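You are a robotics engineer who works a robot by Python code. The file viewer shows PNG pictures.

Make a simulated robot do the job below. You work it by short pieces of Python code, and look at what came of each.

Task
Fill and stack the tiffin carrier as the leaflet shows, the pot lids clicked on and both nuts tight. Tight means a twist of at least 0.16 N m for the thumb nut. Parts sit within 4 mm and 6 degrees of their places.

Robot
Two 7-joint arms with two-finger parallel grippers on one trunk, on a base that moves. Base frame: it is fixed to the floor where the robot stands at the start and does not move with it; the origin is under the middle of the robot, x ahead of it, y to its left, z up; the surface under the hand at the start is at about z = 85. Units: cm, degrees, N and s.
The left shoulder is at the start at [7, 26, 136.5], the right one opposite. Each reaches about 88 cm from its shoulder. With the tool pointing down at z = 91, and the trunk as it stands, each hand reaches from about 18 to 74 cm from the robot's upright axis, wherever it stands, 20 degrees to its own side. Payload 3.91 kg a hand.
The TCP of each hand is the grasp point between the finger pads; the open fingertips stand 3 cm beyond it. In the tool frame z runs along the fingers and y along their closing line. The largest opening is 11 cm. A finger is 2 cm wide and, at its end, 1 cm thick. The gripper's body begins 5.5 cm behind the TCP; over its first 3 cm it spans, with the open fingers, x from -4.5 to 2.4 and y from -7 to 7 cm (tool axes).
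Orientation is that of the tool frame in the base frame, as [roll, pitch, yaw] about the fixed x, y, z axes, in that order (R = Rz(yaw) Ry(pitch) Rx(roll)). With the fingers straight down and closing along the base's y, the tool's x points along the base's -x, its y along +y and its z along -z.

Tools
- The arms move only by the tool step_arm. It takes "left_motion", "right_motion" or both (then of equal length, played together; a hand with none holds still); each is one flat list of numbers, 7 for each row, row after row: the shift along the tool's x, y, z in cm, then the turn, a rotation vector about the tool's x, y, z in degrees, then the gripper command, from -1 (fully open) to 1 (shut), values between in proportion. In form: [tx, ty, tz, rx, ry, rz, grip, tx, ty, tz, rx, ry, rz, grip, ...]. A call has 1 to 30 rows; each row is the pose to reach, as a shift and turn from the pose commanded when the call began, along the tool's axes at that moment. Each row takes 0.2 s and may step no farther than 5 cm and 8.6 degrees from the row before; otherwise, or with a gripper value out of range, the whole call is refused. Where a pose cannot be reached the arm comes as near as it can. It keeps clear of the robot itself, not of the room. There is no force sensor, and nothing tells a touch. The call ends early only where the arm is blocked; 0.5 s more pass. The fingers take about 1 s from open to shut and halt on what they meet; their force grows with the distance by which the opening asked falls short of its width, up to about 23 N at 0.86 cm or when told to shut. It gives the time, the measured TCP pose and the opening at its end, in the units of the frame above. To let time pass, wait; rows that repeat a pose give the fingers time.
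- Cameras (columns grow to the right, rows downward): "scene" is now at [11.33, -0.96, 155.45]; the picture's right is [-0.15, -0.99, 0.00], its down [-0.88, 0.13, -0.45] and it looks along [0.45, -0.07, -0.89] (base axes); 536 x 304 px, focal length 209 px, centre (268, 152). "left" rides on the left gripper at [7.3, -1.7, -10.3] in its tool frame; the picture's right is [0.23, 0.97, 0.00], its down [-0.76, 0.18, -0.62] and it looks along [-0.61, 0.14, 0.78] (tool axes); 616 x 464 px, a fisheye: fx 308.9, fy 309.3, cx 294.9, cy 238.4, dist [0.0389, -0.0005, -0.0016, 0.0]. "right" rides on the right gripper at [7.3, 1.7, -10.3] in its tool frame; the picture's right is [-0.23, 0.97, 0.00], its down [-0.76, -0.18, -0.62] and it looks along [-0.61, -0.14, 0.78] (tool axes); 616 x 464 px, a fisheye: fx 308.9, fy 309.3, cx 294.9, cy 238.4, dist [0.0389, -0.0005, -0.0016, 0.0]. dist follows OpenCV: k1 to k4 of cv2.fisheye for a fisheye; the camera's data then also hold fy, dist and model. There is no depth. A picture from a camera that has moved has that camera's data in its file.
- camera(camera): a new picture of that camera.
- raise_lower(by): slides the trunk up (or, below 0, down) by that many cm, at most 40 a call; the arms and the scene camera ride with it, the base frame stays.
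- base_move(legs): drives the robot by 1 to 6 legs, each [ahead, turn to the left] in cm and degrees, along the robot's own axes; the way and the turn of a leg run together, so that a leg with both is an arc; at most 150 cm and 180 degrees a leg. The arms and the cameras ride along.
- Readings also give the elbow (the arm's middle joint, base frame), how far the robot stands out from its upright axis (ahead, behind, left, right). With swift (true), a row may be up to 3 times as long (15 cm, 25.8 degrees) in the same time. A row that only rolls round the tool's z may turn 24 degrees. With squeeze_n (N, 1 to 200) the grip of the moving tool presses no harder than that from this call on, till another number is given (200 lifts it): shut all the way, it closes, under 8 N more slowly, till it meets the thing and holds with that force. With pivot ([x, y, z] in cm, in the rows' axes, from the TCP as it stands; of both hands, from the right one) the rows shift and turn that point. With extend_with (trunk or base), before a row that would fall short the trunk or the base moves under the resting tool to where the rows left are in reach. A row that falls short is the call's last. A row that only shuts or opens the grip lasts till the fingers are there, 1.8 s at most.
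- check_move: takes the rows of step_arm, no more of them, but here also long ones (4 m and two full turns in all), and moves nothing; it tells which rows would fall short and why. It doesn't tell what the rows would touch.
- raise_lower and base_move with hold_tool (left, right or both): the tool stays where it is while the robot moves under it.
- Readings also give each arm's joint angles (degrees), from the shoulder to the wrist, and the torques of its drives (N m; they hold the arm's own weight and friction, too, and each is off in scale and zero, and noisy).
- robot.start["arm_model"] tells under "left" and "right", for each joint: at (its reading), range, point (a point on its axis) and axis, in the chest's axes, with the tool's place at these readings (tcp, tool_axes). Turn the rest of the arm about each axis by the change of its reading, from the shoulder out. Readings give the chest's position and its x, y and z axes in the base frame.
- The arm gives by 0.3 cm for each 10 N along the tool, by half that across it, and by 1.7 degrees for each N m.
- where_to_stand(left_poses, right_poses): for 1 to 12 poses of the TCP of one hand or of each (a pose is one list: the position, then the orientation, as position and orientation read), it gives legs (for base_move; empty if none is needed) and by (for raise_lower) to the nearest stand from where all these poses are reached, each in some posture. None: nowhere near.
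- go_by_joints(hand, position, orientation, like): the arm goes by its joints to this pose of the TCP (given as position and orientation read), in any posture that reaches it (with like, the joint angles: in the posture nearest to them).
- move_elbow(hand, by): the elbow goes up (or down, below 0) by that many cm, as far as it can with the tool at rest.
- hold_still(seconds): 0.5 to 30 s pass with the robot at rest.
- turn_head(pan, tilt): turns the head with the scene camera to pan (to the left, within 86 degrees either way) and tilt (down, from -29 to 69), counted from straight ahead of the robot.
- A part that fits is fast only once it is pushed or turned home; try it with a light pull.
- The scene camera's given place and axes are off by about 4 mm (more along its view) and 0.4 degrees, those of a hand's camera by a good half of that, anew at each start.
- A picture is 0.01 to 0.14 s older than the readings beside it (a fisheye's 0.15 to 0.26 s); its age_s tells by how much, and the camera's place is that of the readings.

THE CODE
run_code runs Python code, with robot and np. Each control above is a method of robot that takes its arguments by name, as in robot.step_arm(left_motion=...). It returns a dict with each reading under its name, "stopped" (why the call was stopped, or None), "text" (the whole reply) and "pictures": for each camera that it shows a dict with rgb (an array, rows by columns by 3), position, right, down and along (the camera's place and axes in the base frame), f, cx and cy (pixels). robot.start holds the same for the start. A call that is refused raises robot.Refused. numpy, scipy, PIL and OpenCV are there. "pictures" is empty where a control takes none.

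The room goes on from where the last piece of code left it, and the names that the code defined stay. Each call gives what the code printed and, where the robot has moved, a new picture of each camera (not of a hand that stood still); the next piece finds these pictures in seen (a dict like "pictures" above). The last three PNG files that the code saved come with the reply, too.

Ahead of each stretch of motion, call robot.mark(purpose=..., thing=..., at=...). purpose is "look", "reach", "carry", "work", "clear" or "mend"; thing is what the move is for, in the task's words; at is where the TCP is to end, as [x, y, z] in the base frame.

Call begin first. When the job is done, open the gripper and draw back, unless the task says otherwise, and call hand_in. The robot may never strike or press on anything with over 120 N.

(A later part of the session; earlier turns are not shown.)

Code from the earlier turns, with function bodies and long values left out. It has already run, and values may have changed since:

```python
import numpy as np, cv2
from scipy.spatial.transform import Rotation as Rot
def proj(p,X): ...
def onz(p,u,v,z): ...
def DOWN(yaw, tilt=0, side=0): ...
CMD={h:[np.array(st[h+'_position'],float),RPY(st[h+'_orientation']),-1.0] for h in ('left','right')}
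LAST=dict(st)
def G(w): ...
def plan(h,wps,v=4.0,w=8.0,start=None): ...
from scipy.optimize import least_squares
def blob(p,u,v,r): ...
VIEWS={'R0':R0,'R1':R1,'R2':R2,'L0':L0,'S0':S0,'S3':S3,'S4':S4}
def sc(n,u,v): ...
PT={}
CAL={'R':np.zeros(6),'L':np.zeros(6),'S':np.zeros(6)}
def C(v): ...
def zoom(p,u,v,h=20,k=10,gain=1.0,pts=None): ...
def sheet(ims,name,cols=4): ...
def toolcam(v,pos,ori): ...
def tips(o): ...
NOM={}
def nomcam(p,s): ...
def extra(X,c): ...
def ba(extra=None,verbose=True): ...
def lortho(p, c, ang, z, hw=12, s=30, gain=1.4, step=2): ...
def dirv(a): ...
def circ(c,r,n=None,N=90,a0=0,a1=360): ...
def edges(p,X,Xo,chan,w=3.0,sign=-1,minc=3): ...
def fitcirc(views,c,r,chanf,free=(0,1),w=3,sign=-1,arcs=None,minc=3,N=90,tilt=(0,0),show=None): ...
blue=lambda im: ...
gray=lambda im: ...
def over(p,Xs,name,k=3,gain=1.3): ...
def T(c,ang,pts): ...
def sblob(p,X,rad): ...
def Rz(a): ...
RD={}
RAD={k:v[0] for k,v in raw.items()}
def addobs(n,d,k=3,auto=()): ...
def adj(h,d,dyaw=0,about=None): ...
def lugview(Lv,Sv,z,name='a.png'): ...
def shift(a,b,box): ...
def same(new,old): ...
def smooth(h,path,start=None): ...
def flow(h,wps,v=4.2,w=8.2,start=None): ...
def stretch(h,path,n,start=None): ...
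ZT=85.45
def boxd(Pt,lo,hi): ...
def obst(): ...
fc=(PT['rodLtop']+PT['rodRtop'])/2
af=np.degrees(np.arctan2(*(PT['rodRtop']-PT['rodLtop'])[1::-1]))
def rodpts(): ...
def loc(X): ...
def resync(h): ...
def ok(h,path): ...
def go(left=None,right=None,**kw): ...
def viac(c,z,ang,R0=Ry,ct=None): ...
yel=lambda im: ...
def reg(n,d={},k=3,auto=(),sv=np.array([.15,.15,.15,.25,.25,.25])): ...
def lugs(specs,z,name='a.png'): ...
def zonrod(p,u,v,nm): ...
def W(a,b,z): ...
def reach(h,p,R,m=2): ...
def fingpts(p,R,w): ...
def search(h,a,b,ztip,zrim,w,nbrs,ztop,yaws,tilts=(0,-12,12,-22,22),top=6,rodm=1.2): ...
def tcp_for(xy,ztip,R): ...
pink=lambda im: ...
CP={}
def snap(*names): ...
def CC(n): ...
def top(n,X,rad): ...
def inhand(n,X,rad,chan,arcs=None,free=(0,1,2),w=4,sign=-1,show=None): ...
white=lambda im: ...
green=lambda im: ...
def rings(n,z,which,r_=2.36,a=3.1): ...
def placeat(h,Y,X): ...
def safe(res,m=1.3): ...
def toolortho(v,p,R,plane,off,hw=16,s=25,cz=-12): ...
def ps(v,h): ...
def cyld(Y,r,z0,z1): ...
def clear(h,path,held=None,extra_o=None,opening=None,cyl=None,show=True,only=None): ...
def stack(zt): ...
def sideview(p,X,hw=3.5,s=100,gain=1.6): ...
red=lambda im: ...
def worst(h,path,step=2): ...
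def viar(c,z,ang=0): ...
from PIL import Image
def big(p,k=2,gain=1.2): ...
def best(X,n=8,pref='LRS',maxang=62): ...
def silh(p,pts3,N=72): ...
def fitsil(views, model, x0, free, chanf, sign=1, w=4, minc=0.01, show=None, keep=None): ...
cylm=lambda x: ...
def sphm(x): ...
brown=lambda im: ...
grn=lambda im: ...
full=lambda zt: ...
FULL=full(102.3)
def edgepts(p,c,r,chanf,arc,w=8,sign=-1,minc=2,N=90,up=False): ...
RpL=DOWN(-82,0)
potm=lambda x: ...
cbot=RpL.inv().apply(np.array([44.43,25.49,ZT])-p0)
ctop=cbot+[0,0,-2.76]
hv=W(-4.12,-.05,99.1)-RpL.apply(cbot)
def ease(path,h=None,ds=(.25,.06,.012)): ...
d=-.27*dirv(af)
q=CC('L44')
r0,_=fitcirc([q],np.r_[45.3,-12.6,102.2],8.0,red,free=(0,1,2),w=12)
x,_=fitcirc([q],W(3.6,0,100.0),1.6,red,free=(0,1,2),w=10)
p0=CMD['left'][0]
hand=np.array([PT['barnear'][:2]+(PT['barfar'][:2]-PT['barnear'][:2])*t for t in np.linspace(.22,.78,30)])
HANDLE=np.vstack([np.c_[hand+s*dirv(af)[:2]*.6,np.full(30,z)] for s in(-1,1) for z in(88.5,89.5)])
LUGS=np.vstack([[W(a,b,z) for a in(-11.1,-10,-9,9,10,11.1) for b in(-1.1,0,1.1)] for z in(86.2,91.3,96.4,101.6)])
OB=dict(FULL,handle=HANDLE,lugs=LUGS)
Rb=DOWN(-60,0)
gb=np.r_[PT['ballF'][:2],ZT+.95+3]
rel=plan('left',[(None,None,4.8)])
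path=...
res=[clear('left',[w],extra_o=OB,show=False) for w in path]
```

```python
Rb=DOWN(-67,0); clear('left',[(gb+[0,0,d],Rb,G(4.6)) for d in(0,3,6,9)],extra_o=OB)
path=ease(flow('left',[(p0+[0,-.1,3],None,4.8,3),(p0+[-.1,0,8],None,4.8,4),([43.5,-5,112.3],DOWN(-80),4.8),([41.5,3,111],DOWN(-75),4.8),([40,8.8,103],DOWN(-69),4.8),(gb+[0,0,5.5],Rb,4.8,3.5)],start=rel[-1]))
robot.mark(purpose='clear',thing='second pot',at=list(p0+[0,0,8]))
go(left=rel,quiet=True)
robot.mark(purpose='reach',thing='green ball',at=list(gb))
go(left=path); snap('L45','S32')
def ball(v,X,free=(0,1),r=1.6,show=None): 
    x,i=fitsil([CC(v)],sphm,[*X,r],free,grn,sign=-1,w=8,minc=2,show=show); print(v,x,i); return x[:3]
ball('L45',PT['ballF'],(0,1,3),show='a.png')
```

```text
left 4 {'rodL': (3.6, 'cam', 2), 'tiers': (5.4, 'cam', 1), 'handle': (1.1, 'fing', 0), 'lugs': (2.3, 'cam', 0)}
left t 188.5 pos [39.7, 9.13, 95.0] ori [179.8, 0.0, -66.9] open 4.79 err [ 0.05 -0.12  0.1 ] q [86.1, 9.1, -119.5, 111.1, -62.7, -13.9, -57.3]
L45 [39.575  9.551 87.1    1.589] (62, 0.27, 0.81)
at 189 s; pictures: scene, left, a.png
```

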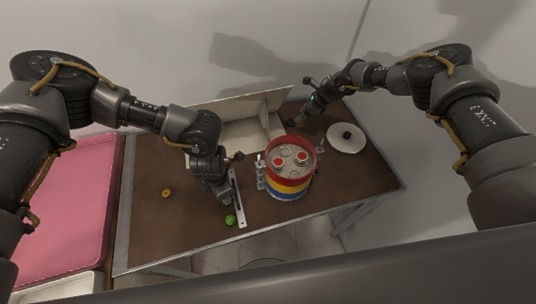

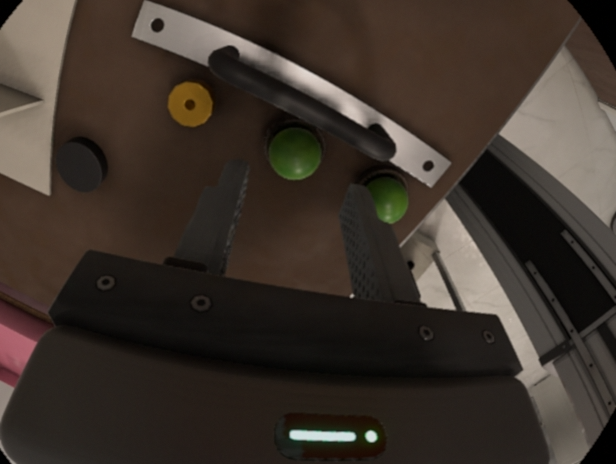

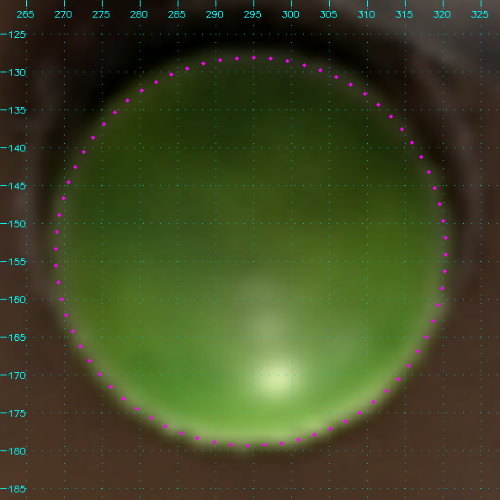

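```python
gb=np.array([39.64,9.36,ZT+.95+3])
go(left=plan('left',[(gb+[0,0,1.5],None,None,2.2),(gb,None,None,1.0)]),quiet=True)
go(left=plan('left',[(None,None,0)]),squeeze_n=10); snap('L46')
Xb=ball('L46',np.array([39.6,9.55,87.05]),(0,1,3)); Yb=Rb.inv().apply(Xb-gb); print(Yb)
Rf=DOWN(-4,12); hv=W(-.2,4.5,99.0+1.6)-Rf.apply(Yb); print(hv,reach('left',hv,Rf))
path=ease(flow('left',[(gb+[0,.1,3],None,None,3),([39.8,10,99],DOWN(-62,2),None,4.5),([42,7,109],DOWN(-45,6),None,4.8),([46.5,-2,112.8],DOWN(-25,10),None,4.2),(hv+[-.3,1,8],DOWN(-8,12),None,4),(hv+[0,0,3],Rf,None,2.6),(hv,Rf,None,1.5)]))
res=[clear('left',[w],extra_o=OB,opening=3.2,cyl=(Yb-[0,0,1.6],1.6,3.2),show=False) for w in path]; print([min((v[0],k,v[1]) for k,v in r.items()) for r in res]); ok('left',path)
```

```text
left t 190.7 pos [39.68, 9.23, 89.35] ori [179.8, 0.0, -66.9] open 4.0 err [ 0.04 -0.13 -0.05] q [79.6, 8.5, -122.2, 103.7, -59.0, -17.4, -63.7]
L46 [39.506  9.584 87.05   1.582] (38, 0.21, 0.89)
[-0.25855106  0.03582388  2.35      ]
[ 49.50811084 -12.00790518 102.95240265] (np.float64(3.3), array([  92.,  -20., -110.,   72.,  -71.,   -4.,   -1.]))
[(1.4, 'handle', 'fing'), (1.6, 'handle', 'fing'), (1.7, 'handle', 'fing'), (3.1, 'handle', 'cyl'), (5.0, 'rodL', 'cam'), (7.2, 'rodL', 'cam'), (8.0, 'lugs', 'fing'), (7.2, 'lugs', 'fing'), (4.4, 'rodL', 'fing'), (2.2, 'rodL', 'fing'), (1.7, 'rodL', 'cyl'), (2.5, 'rodL', 'cyl'), (4.9, 'rodL', 'cyl'), (4.7, 'tiers', 'cyl'), (3.1, 'tiers', 'cyl'), (1.6, 'tiers', 'fing'), (1.2, 'tiers', 'fing'), (1.2, 'tiers', 'fing'), (1.1, 'tiers', 'fing'), (1.1, 'tiers', 'fing'), (1.1, 'tiers', 'fing')]
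at 191 s; pictures: scene, left
```

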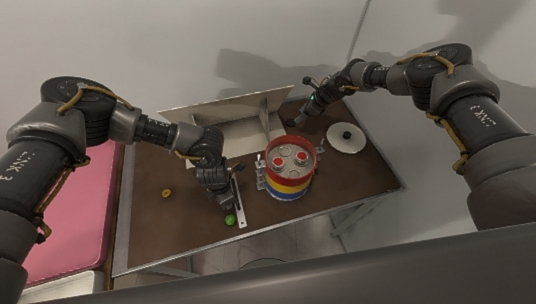

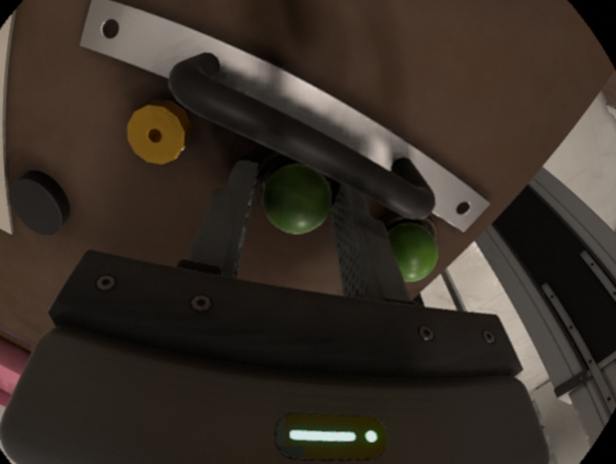

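```python
ims=[]
for v,X in(('R10',PT['ballF']),('R11',PT['ballF']),('R18',PT['ballN']),('L21',PT['ballN']),('L46',PT['ballN']),('L46',PT['ballF'])):
    p=C(v); x,i=fitsil([p],sphm,[*X[:2],87.05,1.6],(0,1),grn,sign=-1,w=6,minc=2) if v not in('R10','R11') else (np.r_[X[:2],87.05],0)
    ims.append(sideview(p,np.r_[x[:2],87.05],hw=3,s=90,gain=2.6))
sheet(ims,'a.png',3)
```

```text
Traceback (most recent call last):
  File "code124", line 4, in <module>
    ims.append(sideview(p,np.r_[x[:2],87.05],hw=3,s=90,gain=2.6))
               ~~~~~~~~^^^^^^^^^^^^^^^^^^^^^^^^^^^^^^^^^^^^^^^^^
  File "code78", line 7, in sideview
    i=int((k+hw)*s); im[::6,i]=(0,255,255); im[i,::6]=(0,255,255); cv2.putText(im,'%g'%k,(i+2,12),0,.4,(0,255,255),1); cv2.putText(im,'%g'%(X[2]-k),(2,i-2),0,.4,(0,255,255),1)
                     ~~^^^^^^^
IndexError: index 540 is out of bounds for axis 1 with size 540
at 191 s; pictures: none, as the robot has not moved
```

```python
ims=[]
for v,X in(('R10',PT['ballF']),('R11',PT['ballF']),('R18',PT['ballN']),('L21',PT['ballN']),('L46',PT['ballN']),('L46',PT['ballF'])):
    p=C(v); x,i=fitsil([p],sphm,[*X[:2],87.05,1.6],(0,1),grn,sign=-1,w=6,minc=2) if v not in('R10','R11') else (np.r_[X[:2],87.05],0)
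    c=np.r_[x[:2],87.05]; uv=proj(p,c); h=int(2.9*309/np.linalg.norm(c-p['position']))
    im=zoom(p,*uv,h=h,k=max(3,300//h),gain=2.8); k=max(3,300//h); u0,v0=int(round(uv[0]))-h,int(round(uv[1]))-h
    for z,col in((ZT,(0,255,255)),(ZT+1.0,(255,0,255))):
        for a,b in proj(p,circ([*c[:2],z],2.05,N=36)): cv2.circle(im,(int((a-u0+.5)*k),int((b-v0+.5)*k)),2,col,-1)
    ims.append(cv2.resize(im,(560,560)))
sheet(ims,'a.png',3)
```

```text
at 191 s; pictures: a.png
```

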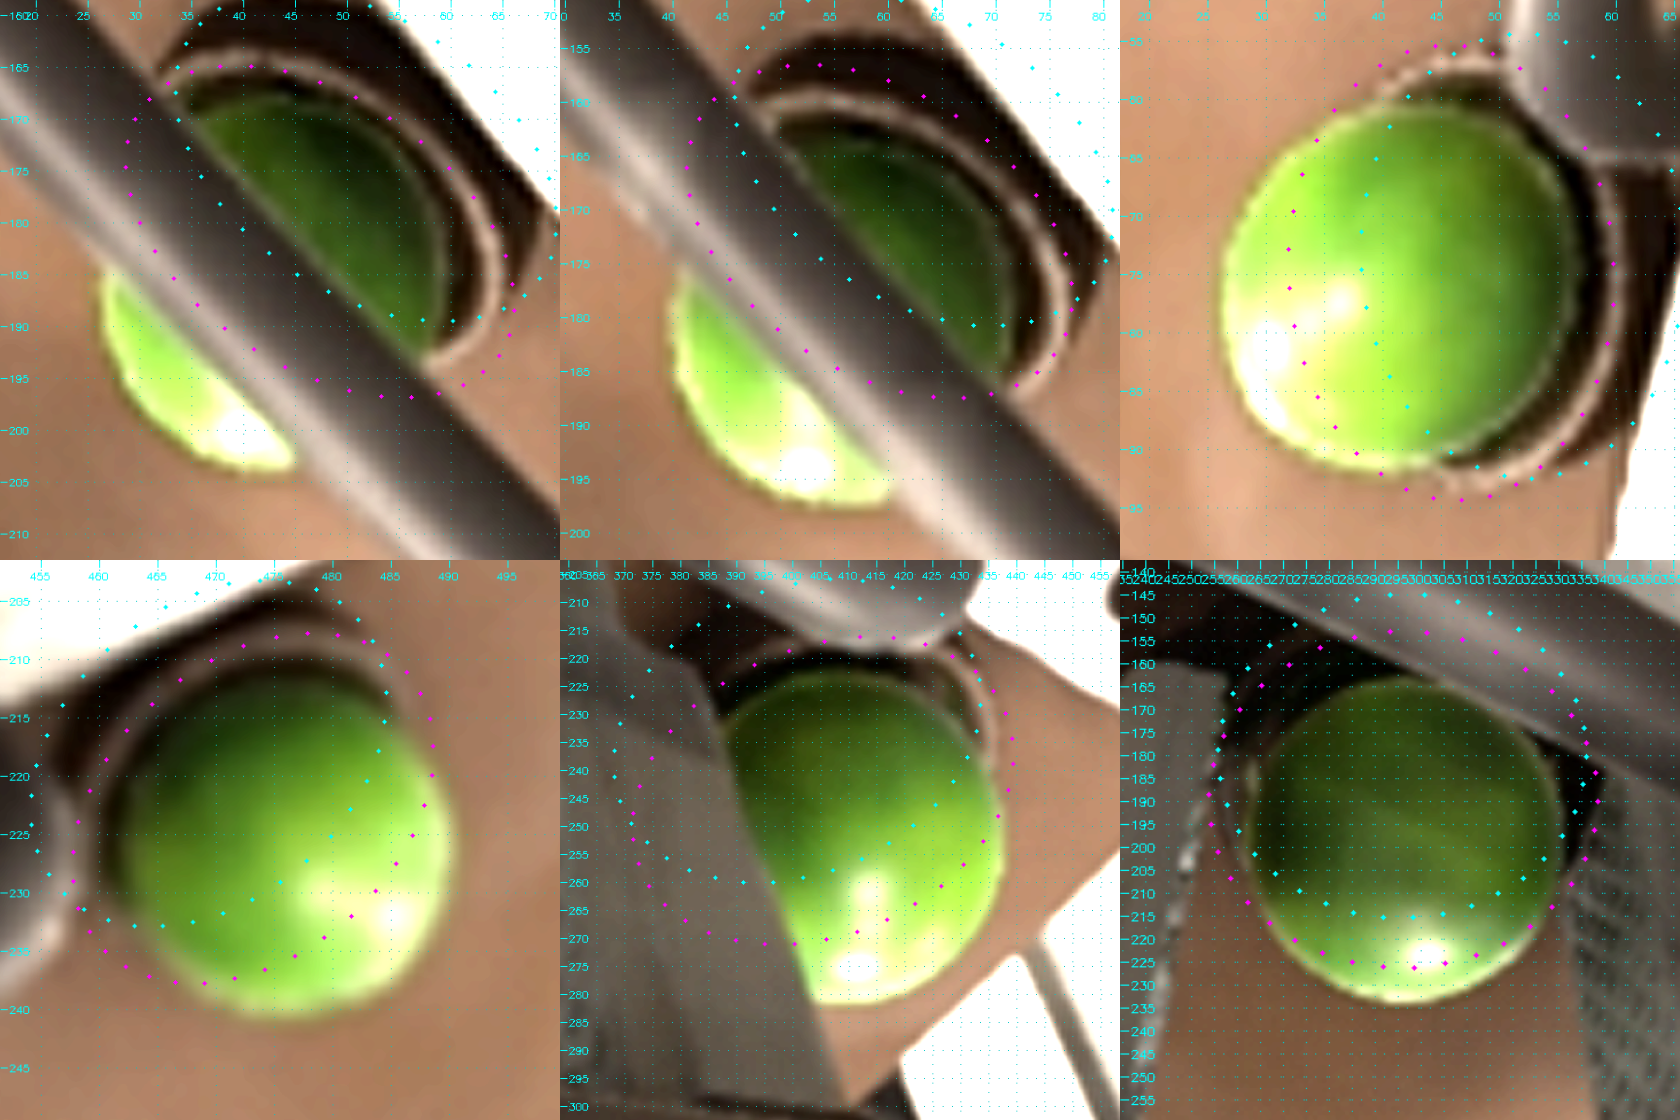

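```python
gb=np.array([39.64,9.36,ZT+1.22+3])
robot.mark(purpose='mend',thing='green ball',at=list(gb))
go(left=plan('left',[(None,None,4.6)])+plan('left',[(gb,None,4.6)]),quiet=True)
go(left=plan('left',[(None,None,0)]),squeeze_n=10); snap('L47')
Xb=ball('L47',np.array([39.5,9.55,87.05]),(0,1,3)); Yb=Rb.inv().apply(Xb-gb); print(Yb)
```

```text
left t 193.0 pos [39.78, 9.27, 89.61] ori [-180.0, 0.0, -67.1] open 3.98 err [ 0.14 -0.09 -0.06] q [79.8, 8.5, -122.1, 104.1, -59.2, -17.6, -63.4]
L47 [39.474  9.629 87.05   1.595] (39, 0.22, 0.92)
[-0.31247717  0.04769713  2.62      ]
at 193 s; pictures: scene
```

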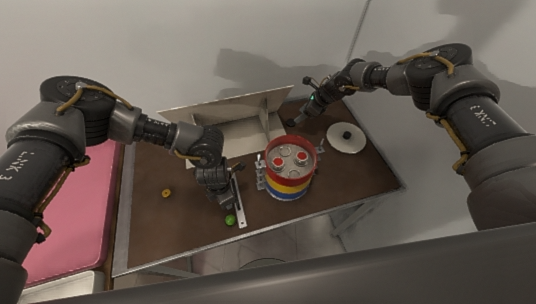

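```python
snap('S33','R29')
sheet([zoom(VIEWS[v],295,190,h=70,k=6,gain=3.2) for v in('L46','L47')],'a.png',2)
p=C('S33'); sheet([zoom(VIEWS['S33'],*proj(p,PT['ballF']),h=25,k=16,gain=1.8)],'b.png',1)
ims=[]
for v,X in(('L45',PT['ballF']),('L4',PT['ballF']),('L41',PT['ballN']),('L42',PT['ballN'])):
    p=C(v); uv=proj(p,X); ims.append(cv2.resize(zoom(VIEWS[v],*uv,h=45,k=8,gain=3.2),(720,720)))
sheet(ims,'c.png',2)
print(best(PT['ballF'],40))
```

```text
[(np.float64(14.3), 'L46', 59, 297, 194), (np.float64(14.4), 'L47', 60, 299, 191), (np.float64(19.2), 'L45', 68, 295, 148), (np.float64(24.5), 'L4', 53, 259, 226), (np.float64(30.6), 'L7', 41, 23, 130), (np.float64(31.5), 'L11', 45, 25, 198), (np.float64(31.9), 'L6', 65, 368, 145), (np.float64(32.3), 'R10', 35, 44, 186), (np.float64(33.1), 'L12', 50, 47, 175), (np.float64(33.8), 'L9', 66, 394, 178), (np.float64(33.9), 'R11', 37, 56, 177), (np.float64(34.5), 'L10', 37, 551, 232), (np.float64(34.5), 'L27', 49, 135, 229), (np.float64(35.6), 'L44', 43, 280, 281), (np.float64(36.3), 'L21', 45, 424, 252), (np.float64(37.2), 'L43', 45, 280, 272), (np.float64(38.9), 'L31', 75, 333, 221), (np.float64(39.0), 'L33', 75, 334, 221), (np.float64(39.2), 'L28', 75, 333, 223), (np.float64(39.2), 'L29', 75, 333, 223), (np.float64(39.2), 'L30', 75, 333, 223), (np.float64(39.2), 'L32', 75, 333, 223), (np.float64(39.9), 'R0', 59, 467, 93), (np.float64(48.5), 'R2', 54, 124, 140), (np.float64(56.2), 'R1', 47, 249, 282), (np.float64(74.3), 'S14', 67, 226, 199), (np.float64(74.3), 'S21', 67, 225, 199), (np.float64(74.4), 'S10', 67, 225, 199), (np.float64(74.4), 'S23', 67, 225, 199), (np.float64(74.4), 'S6', 67, 225, 199), (np.float64(74.4), 'S7', 67, 225, 199), (np.float64(74.4), 'S8', 67, 225, 199), (np.float64(74.4), 'S9', 67, 225, 199), (np.float64(74.5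), 'S0', 66, 225, 171), (np.float64(74.5), 'S12', 67, 226, 199), (np.float64(74.5), 'S13', 67, 226, 200), (np.float64(74.5), 'S15', 67, 225, 200), (np.float64(74.5), 'S16', 67, 225, 199), (np.float64(74.5), 'S17', 67, 225, 199), (np.float64(74.5), 'S5', 67, 226, 199)]
at 193 s; pictures: a.png, b.png, c.png
```

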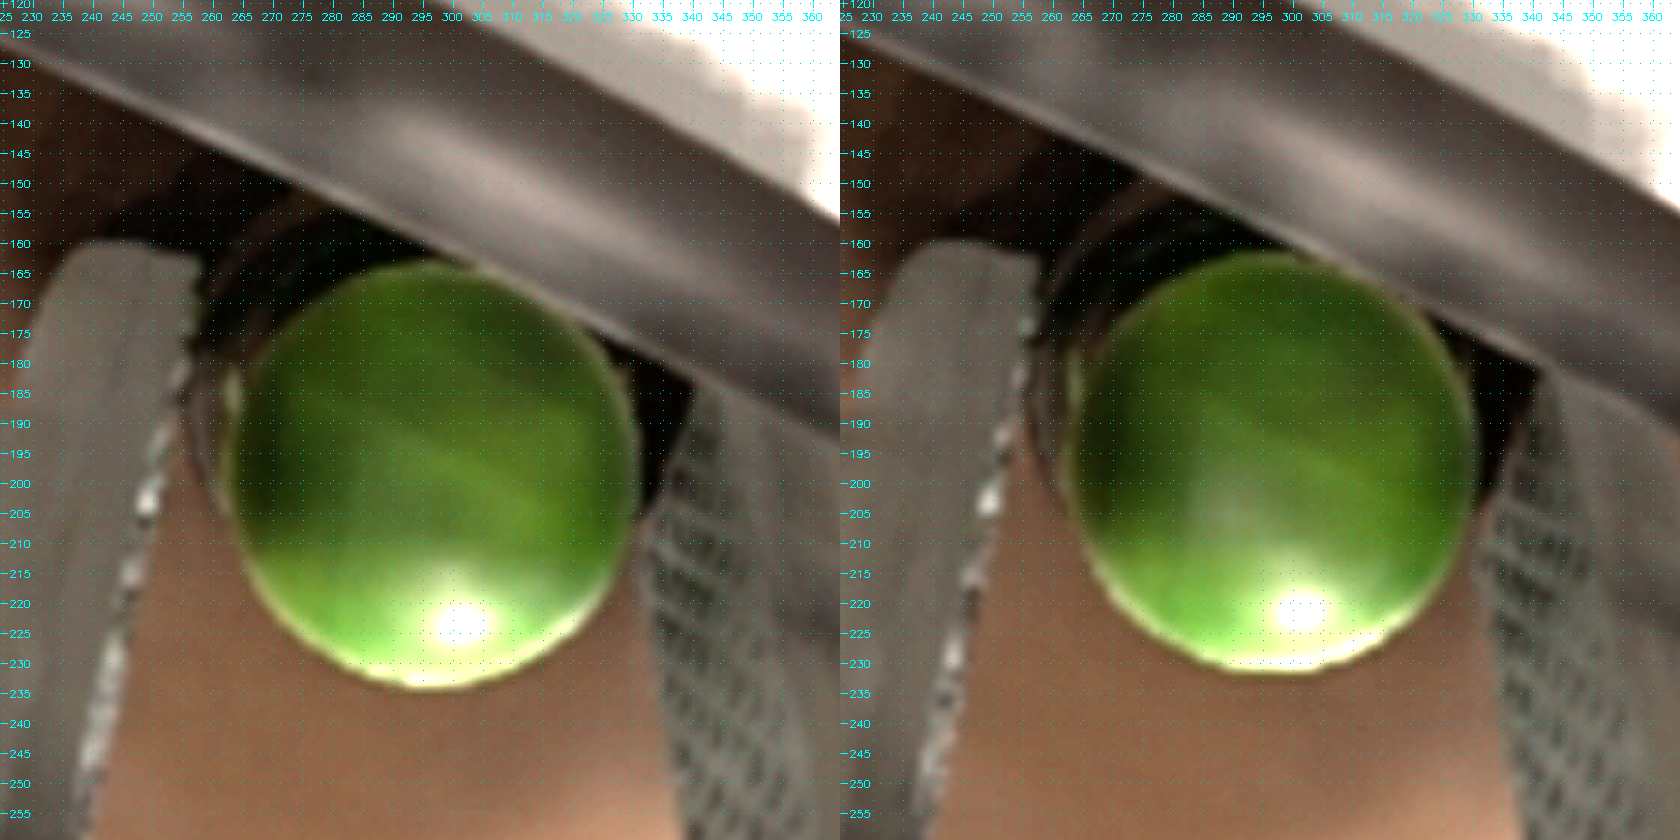

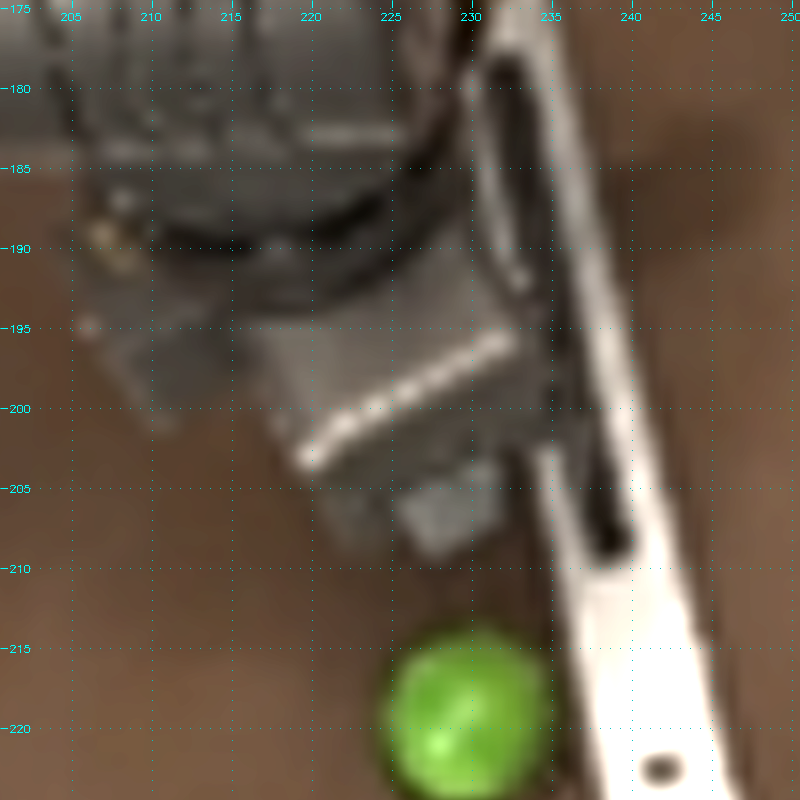

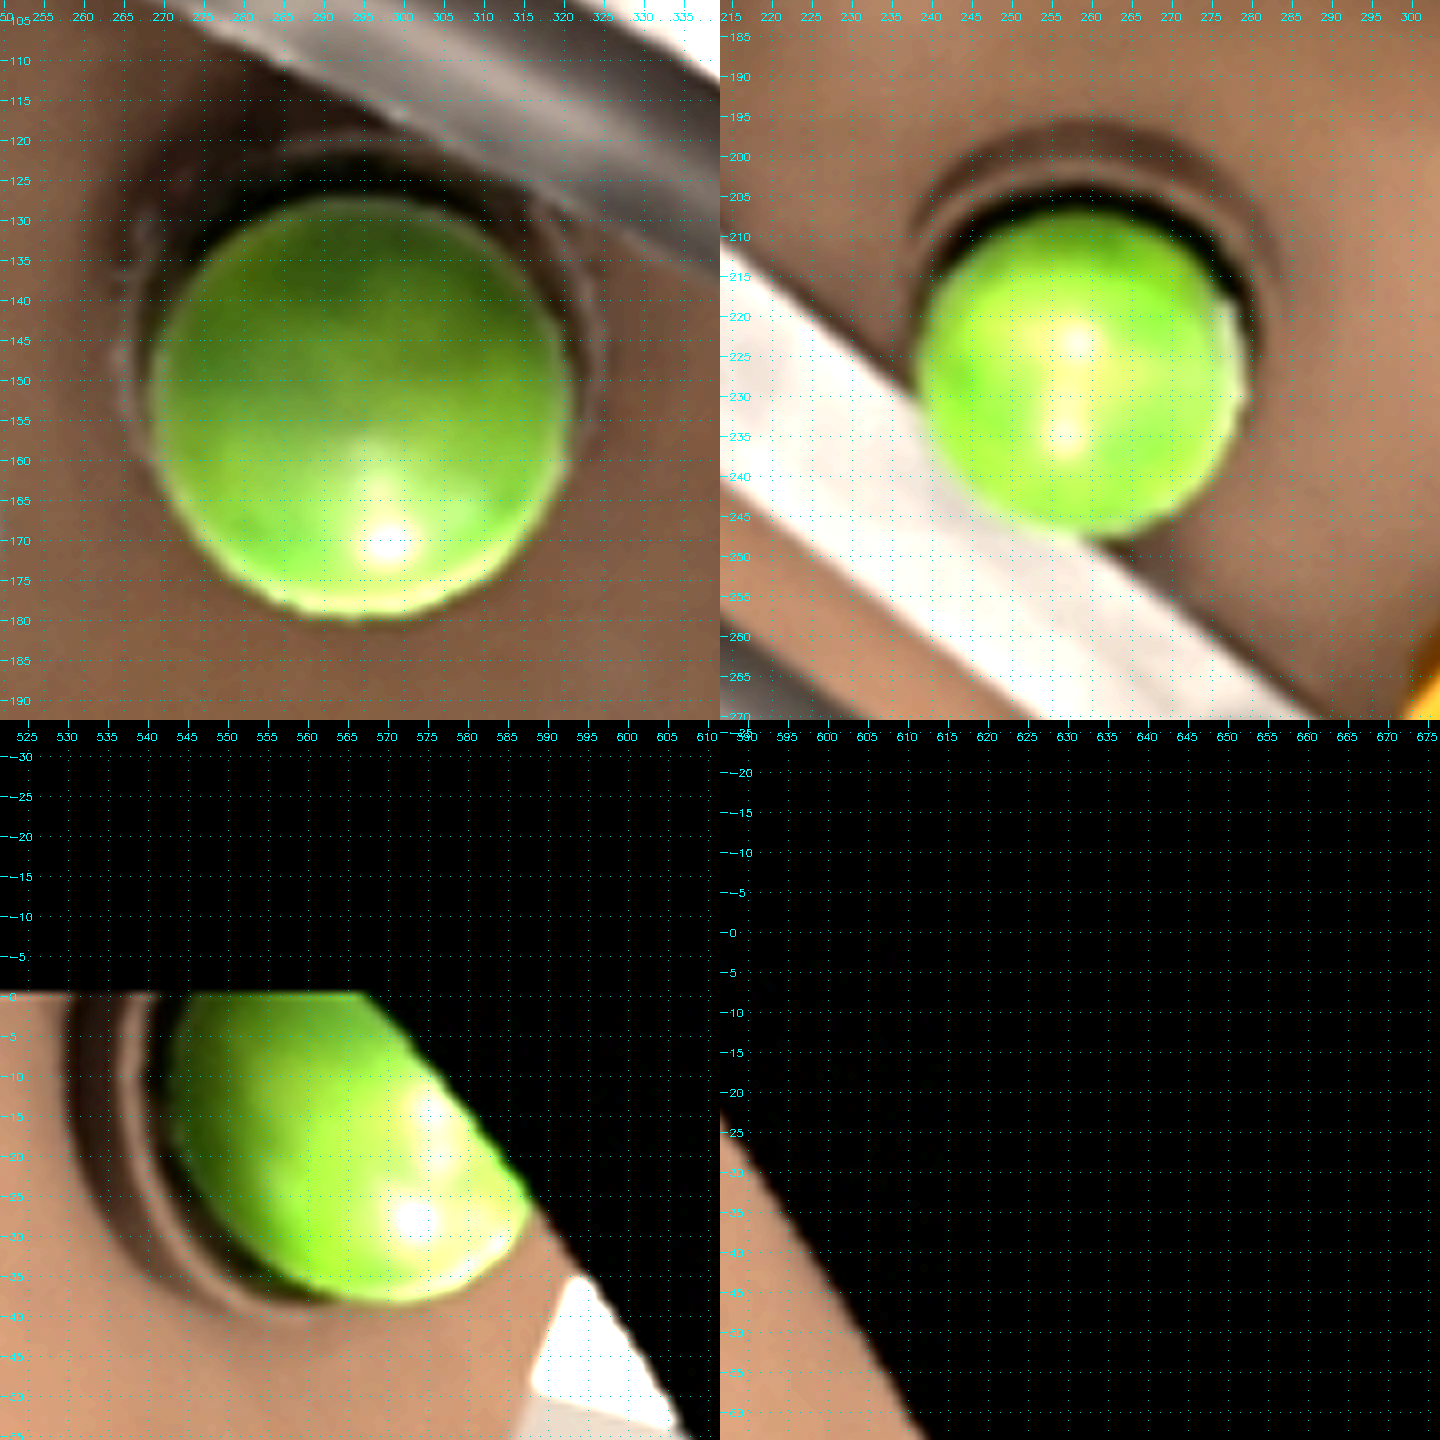

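```python
q=CC('L47'); p,R,_=CP['L47']; print(CAL, NOM['L']['position'])
k=12; h=55; u0,v0=297-h,190-h
im=zoom(VIEWS['L47'],297,190,h=h,k=k,gain=3.5)
def dots(im,uv,col,r=3):
    for a,b in np.reshape(uv,(-1,2)): cv2.circle(im,(int((a-u0+.5)*k),int((b-v0+.5)*k)),r,col,-1)
for s in(-1,1):
    dots(im,proj(q,p+R.apply([[x,s*2.0,3] for x in np.linspace(-1,1,11)])),(255,0,255))
    dots(im,proj(q,p+R.apply([[1,s*2.0,z] for z in np.linspace(0,3,7)])),(255,255,0))
    dots(im,proj(q,p+R.apply([[1,s*y,3] for y in np.linspace(2,3,5)])),(255,0,0))
Image.fromarray(im).save('a.png')
ring=[(275,154),(268,159),(262,168),(258,179),(257,189),(259,198)]
for z in(2.4,2.7,3.0,3.3,3.6):
    P=np.array([R.inv().apply(onz(q,u,v,p[2]-z)-p)[:2] for u,v in ring+[(339.5,187),(337,196)]])
    s=least_squares(lambda c:np.linalg.norm(P-c[:2],axis=1)-c[2],[0,0,2]); print(z,s.x.round(2),np.abs(s.fun).max().round(2))
```

```text
{'R': array([ 0.04671815, -0.07630591, -0.43550786, -0.13527234,  0.03228858,
        0.15930108]), 'L': array([-0.11851524, -0.05720337,  0.32062737, -0.24546835,  0.1010412 ,
       -0.08751383]), 'S': array([ 0.27757002,  0.14216236,  0.22531918, -0.469075  ,  0.20236783,
        0.0141394 ])} [  7.28  -1.7  -10.27]
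2.4 [ 0.39 -0.04  1.9 ] 0.04
2.7 [0.23 0.   1.94] 0.04
3.0 [0.06 0.04 1.99] 0.04
3.3 [-0.1   0.09  2.03] 0.04
3.6 [-0.26  0.13  2.08] 0.04
at 193 s; pictures: a.png
```

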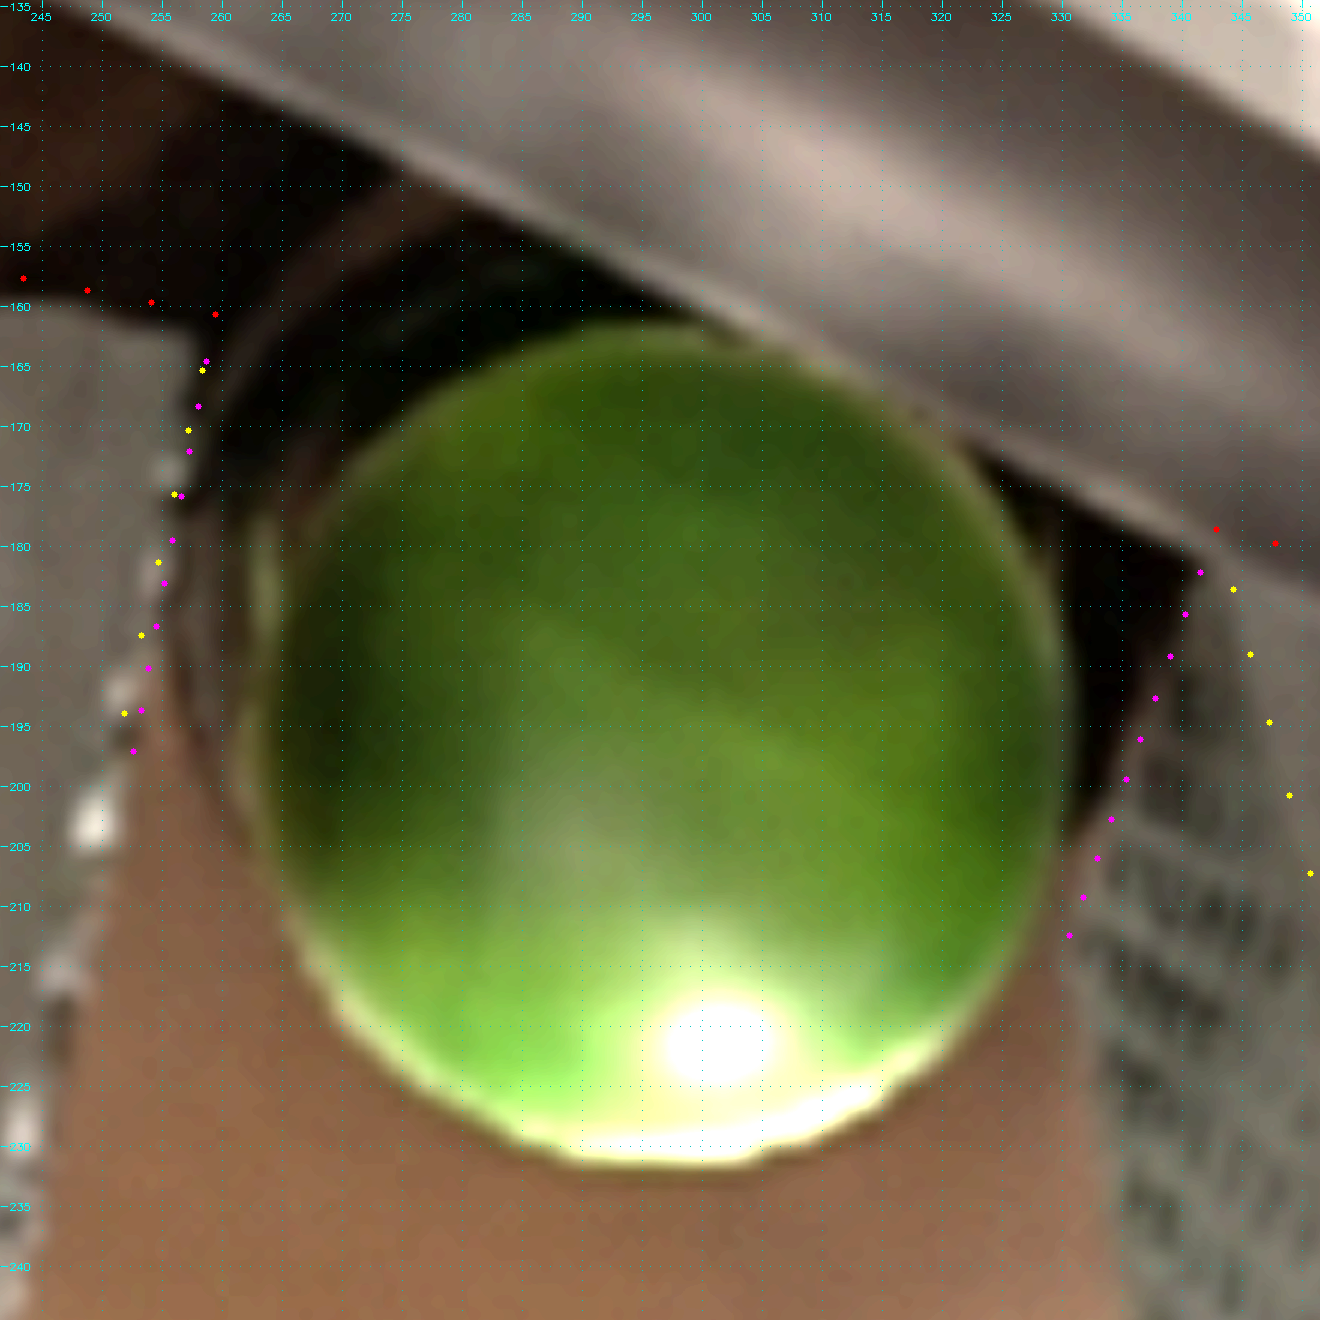

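```python
obs={'L41':dict(bot=[(530,2),(529.5,10),(530.5,18),(533,26),(537,32),(543,37.5)],top=[(536,2),(535.3,10),(536,18),(539,26),(544,33.5),(550,38.5),(557,40.5)],X=PT['ballN']),
     'L4':dict(bot=[(238.5,208),(243,202),(250,197.5),(258,195.7),(266,196.7),(274,201),(280,208)],top=[(239,209.5),(244,204.3),(251,201.3),(258,200.5),(266,201.8),(273,205.5),(279,212)],X=PT['ballF'])}
for v,o in obs.items():
    q=C(v)
    B=np.array([onz(q,u,w,ZT)[:2] for u,w in o['bot']])
    s=least_squares(lambda c:np.linalg.norm(B-c,axis=1)-2.03,o['X'][:2]); c=s.x
    s2=least_squares(lambda h:np.linalg.norm(np.array([onz(q,u,w,ZT+h[0])[:2] for u,w in o['top']])-c,axis=1)-2.03,[1.]); print(v,c.round(2),'h',s2.x.round(2),s.fun.round(2),s2.fun.round(2))
    print(fitsil([q],sphm,[*c,87.1,1.6],(0,1,3),grn,sign=-1,w=6,minc=2),fitsil([q],sphm,[*c,87.1,1.6],(2,3),grn,sign=-1,w=6,minc=2))
```

```text
L41 [32.66  8.47] h [0.66] [ 0.   -0.01 -0.    0.02 -0.   -0.01] [ 0.01  0.01  0.03 -0.02 -0.05 -0.07 -0.09]
(array([32.879,  8.447, 87.1  ,  1.715]), (38, 0.46, 0.66)) (array([32.656,  8.466, 86.924,  1.625]), (36, 0.3, 0.69))
L4 [39.84  9.  ] h [0.69] [-0.07 -0.04  0.02  0.06  0.05 -0.02 -0.1 ] [-0.04  0.02  0.04  0.04  0.03 -0.03 -0.11]
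(array([39.73 ,  9.106, 87.1  ,  1.578]), (72, 0.26, 0.75)) (array([39.843,  8.996, 86.902,  1.594]), (72, 0.27, 0.79))
at 193 s; pictures: none, as the robot has not moved
```

```python
for v in('L45','L46','L47'):
    q=CC(v); o=[]
    for nm in('barfar','barnear','nutA'):
        u,w=blob(VIEWS[v],*proj(q,PT[nm]),RAD[nm]*309/np.linalg.norm(PT[nm]-q['position'])); o.append((nm,u,w)); print(v,nm,(onz(q,u,w,PT[nm][2])-PT[nm]).round(2),end=' | ')
    A=[onz(q,u,w,85.9) for n,u,w in o[:2]]; print('sep',np.linalg.norm(A[0]-A[1]).round(3),'cam z',q['position'][2].round(2))
    def f(e): return np.concatenate([proj(q,PT[n]+e)-(u,w) for n,u,w in o])
    s=least_squares(f,np.zeros(3)); print('  world shift',s.x.round(2),s.fun.round(1))
print(np.linalg.norm(PT['barfar']-PT['barnear']))
Image.fromarray(big(VIEWS['L47'],3,2.0)[:900,:1700]).save('a.png')
```

```text
L45 barfar [-0.15  0.41  0.  ] | L45 barnear [ 0.7 -0.   0. ] | L45 nutA [0.47 0.02 0.  ] | sep 18.908 cam z 104.88
  world shift [ 0.34  0.31 -0.66] [-1.4 -5.2 -3.1  2.2  3.1  2.6]
L46 barfar [-0.17  0.42  0.  ] | L46 barnear [ 0.54 -0.04  0.  ] | L46 nutA [0.4  0.18 0.  ] | sep 19.048 cam z 99.38
  world shift [ 0.26  0.33 -0.34] [-2.6 -6.  -4.5  3.8  4.5  1.7]
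L47 barfar [-0.14  0.44  0.  ] | L47 barnear [0.52 0.04 0.  ] | L47 nutA [0.4  0.22 0.  ] | sep 19.085 cam z 99.65
  world shift [ 0.27  0.36 -0.33] [-2.5 -5.4 -4.   3.3  4.2  1.7]
19.6879023829936
at 193 s; pictures: a.png
```

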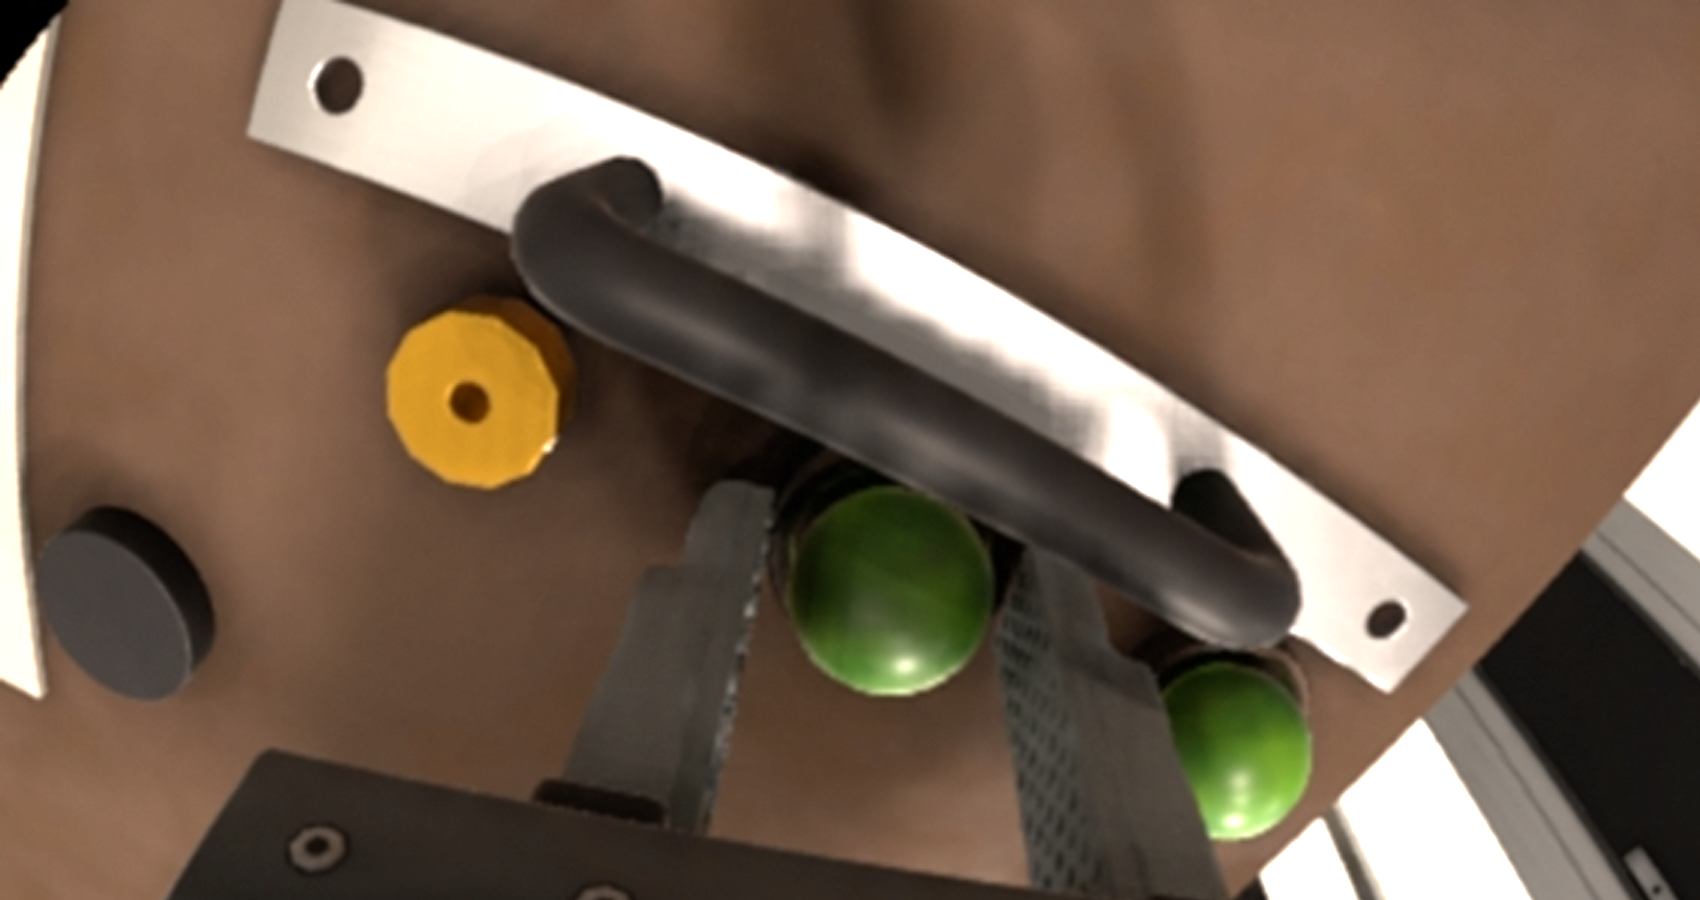

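```python
ims=[]
def hole(v,X,rad,q=None,w=8):
    q=q or CC(v); x,i=fitcirc([q],X,rad,gray,free=(0,1),w=w,sign=1,minc=2); x,i=fitcirc([q],x[:3],rad,gray,free=(0,1,3),w=3,sign=1,minc=2); return x[:4],i
for v in('L45','L47'):
    q=CC(v); o=[]
    for nm in('barfar','barnear','nutA'):
        u,w=blob(VIEWS[v],*proj(q,PT[nm]),RAD[nm]*309/np.linalg.norm(PT[nm]-q['position']))
        ims.append(zoom(VIEWS[v],*proj(q,PT[nm]),h=20,k=12,gain=1.5,pts=[(u,w),proj(q,PT[nm])]))
sheet(ims,'a.png',3)
q=CC('L47'); A=onz(q,112.3,28.2,85.9); B=onz(q,461.6,206.3,85.9); print(A,B,np.linalg.norm(A-B))
```

```text
[51.00076565  7.62410974 85.9       ] [31.17224691  4.85294375 85.9       ] 20.021226642400986
at 193 s; pictures: a.png
```

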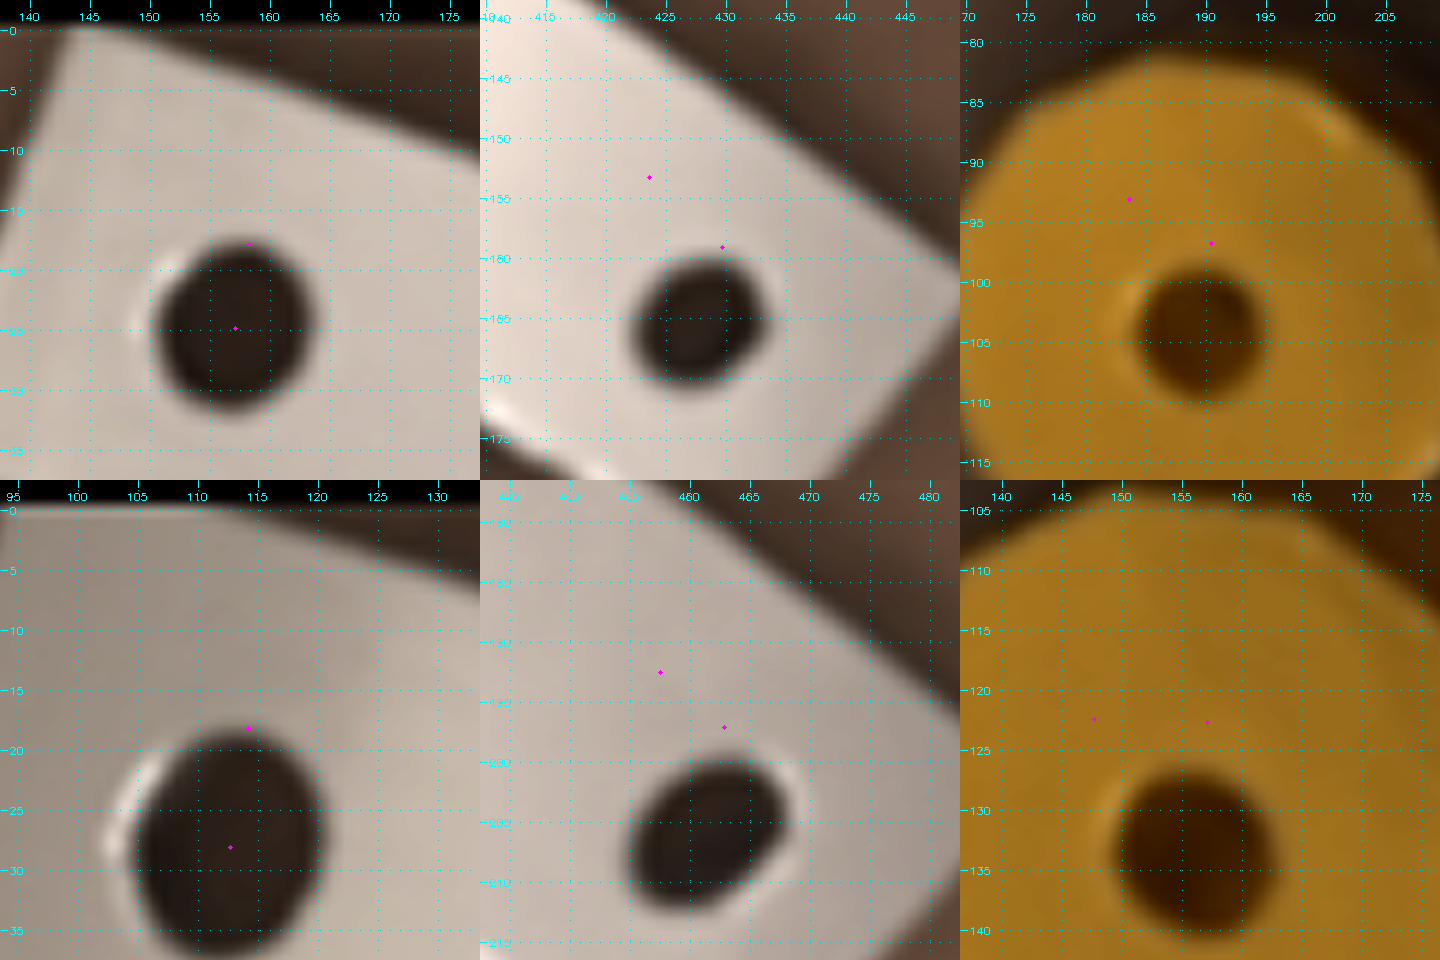

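```python
OBS={'L45':[('barfar',157.1,24.9),('barnear',427.7,165.6),('nutA',189.1,104.3)],'L47':[('barfar',112.6,28.1),('barnear',461.4,205.9),('nutA',156.1,133.7)]}
for v,o in OBS.items():
    q=CC(v)
    s=least_squares(lambda e:np.concatenate([proj(q,PT[n]+e)-(u,w) for n,u,w in o]),np.zeros(3)); print(v,'world shift',s.x.round(2),s.fun.round(1))
    s=least_squares(lambda e:np.concatenate([proj(q,Rot.from_rotvec(np.radians(e[3:])).apply(PT[n]-gb)+gb+e[:3])-(u,w) for n,u,w in o]+[e[3:]/.5*.4]),np.zeros(6)); print(v,'6dof',s.x.round(2),s.fun.round(1))
print(LAST['robot x, y, heading'],LAST['chest position'],RD['L4']['robot x, y, heading'],RD['L4']['chest position'])
```

```text
L45 world shift [-0.18  0.4   0.12] [-0.3  0.2  0.1 -0.3  0.2  0.1]
L45 6dof [-0.17  0.41  0.12  0.03  0.09 -0.1 ] [-0.1  0.  -0.   0.   0.1 -0.1  0.   0.1 -0.1]
L47 world shift [-0.23  0.39  0.21] [-0.3  0.1  0.  -0.2  0.2  0.1]
L47 6dof [-0.22  0.39  0.21  0.08  0.12 -0.03] [-0.1  0.  -0.   0.   0.1 -0.1  0.1  0.1 -0. ]
[0.16, 0.41, -0.2] [-0.0, -0.08, 136.43] [0.16, 0.41, -0.2] [0.01, -0.08, 136.11]
at 193 s; pictures: none, as the robot has not moved
```

```python
def shifted(v,e):
    q=dict(CC(v)); q['position']=q['position']-np.array(e); return q
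q45=shifted('L45',[-.18,.40,.12]); q47=shifted('L47',[-.23,.39,.21])
print(fitsil([q45,q47],sphm,[39.7,9.15,87.05,1.6],(0,1,2,3),lambda im:im[...,1]-.5*im[...,0]-.5*im[...,2]+0*im[...,1],sign=-1,w=4,minc=1))
print(fitsil([q45,q47,C('L4'),C('L6'),C('L9')],sphm,[39.7,9.15,87.05,1.6],(0,1,2,3),grn,sign=-1,w=4,minc=1))
r45=[(265.3,146),(266.5,154),(295,120.5),(304,122),(286,122),(316,128.5),(322,137),(324.3,146),(323.5,155)]
r47=[(275,151.5),(268,157),(262,165),(257.5,180),(257.5,189),(260,198)]
def f(x): return np.r_[[np.linalg.norm(onz(q45,u,w,x[2])[:2]-x[:2])-x[3] for u,w in r45],[np.linalg.norm(onz(q47,u,w,x[2])[:2]-x[:2])-x[3] for u,w in r47]]
s=least_squares(f,[39.7,9.15,86.4,1.9]); print(s.x.round(2),s.fun.round(2), 'true tip z',CMD['left'][0][2]-3-.21)
```

```text
(array([39.772,  9.149, 86.94 ,  1.611]), (143, 0.29, 0.76))
(array([39.765,  9.117, 87.068,  1.571]), (324, 0.55, 0.53))
[39.29  9.84 84.17  2.15] [-0.1  -0.14 -0.04 -0.03 -0.07  0.01  0.    0.    0.01  0.11  0.07  0.03
 -0.    0.04  0.11] true tip z 86.46000000000001
at 193 s; pictures: none, as the robot has not moved
```

```python
gb=np.array([39.58,9.48,ZT+1.49+3])
robot.mark(purpose='mend',thing='green ball',at=list(gb))
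go(left=plan('left',[(None,None,4.6)])+plan('left',[(gb,None,4.6)]),quiet=True)
go(left=plan('left',[(None,None,0)]),squeeze_n=10); snap('L48')
Xb=ball('L48',np.array([39.5,9.55,87.2]),(0,1,3)); Yb=Rb.inv().apply(Xb-gb); print(Yb)
sheet([zoom(VIEWS[v],295,190,h=70,k=6,gain=3.2) for v in('L47','L48')],'a.png',2)
```

```text
left t 196.1 pos [39.6, 9.41, 89.92] ori [179.8, 0.1, -67.0] open 3.08 err [ 0.02 -0.07 -0.02] q [80.1, 8.8, -122.0, 104.8, -59.5, -17.5, -63.0]
L48 [39.576  9.478 87.2    1.596] (42, 0.26, 0.81)
[2.78085193e-04 4.46348167e-03 2.74000000e+00]
at 196 s; pictures: scene, left, a.png
```

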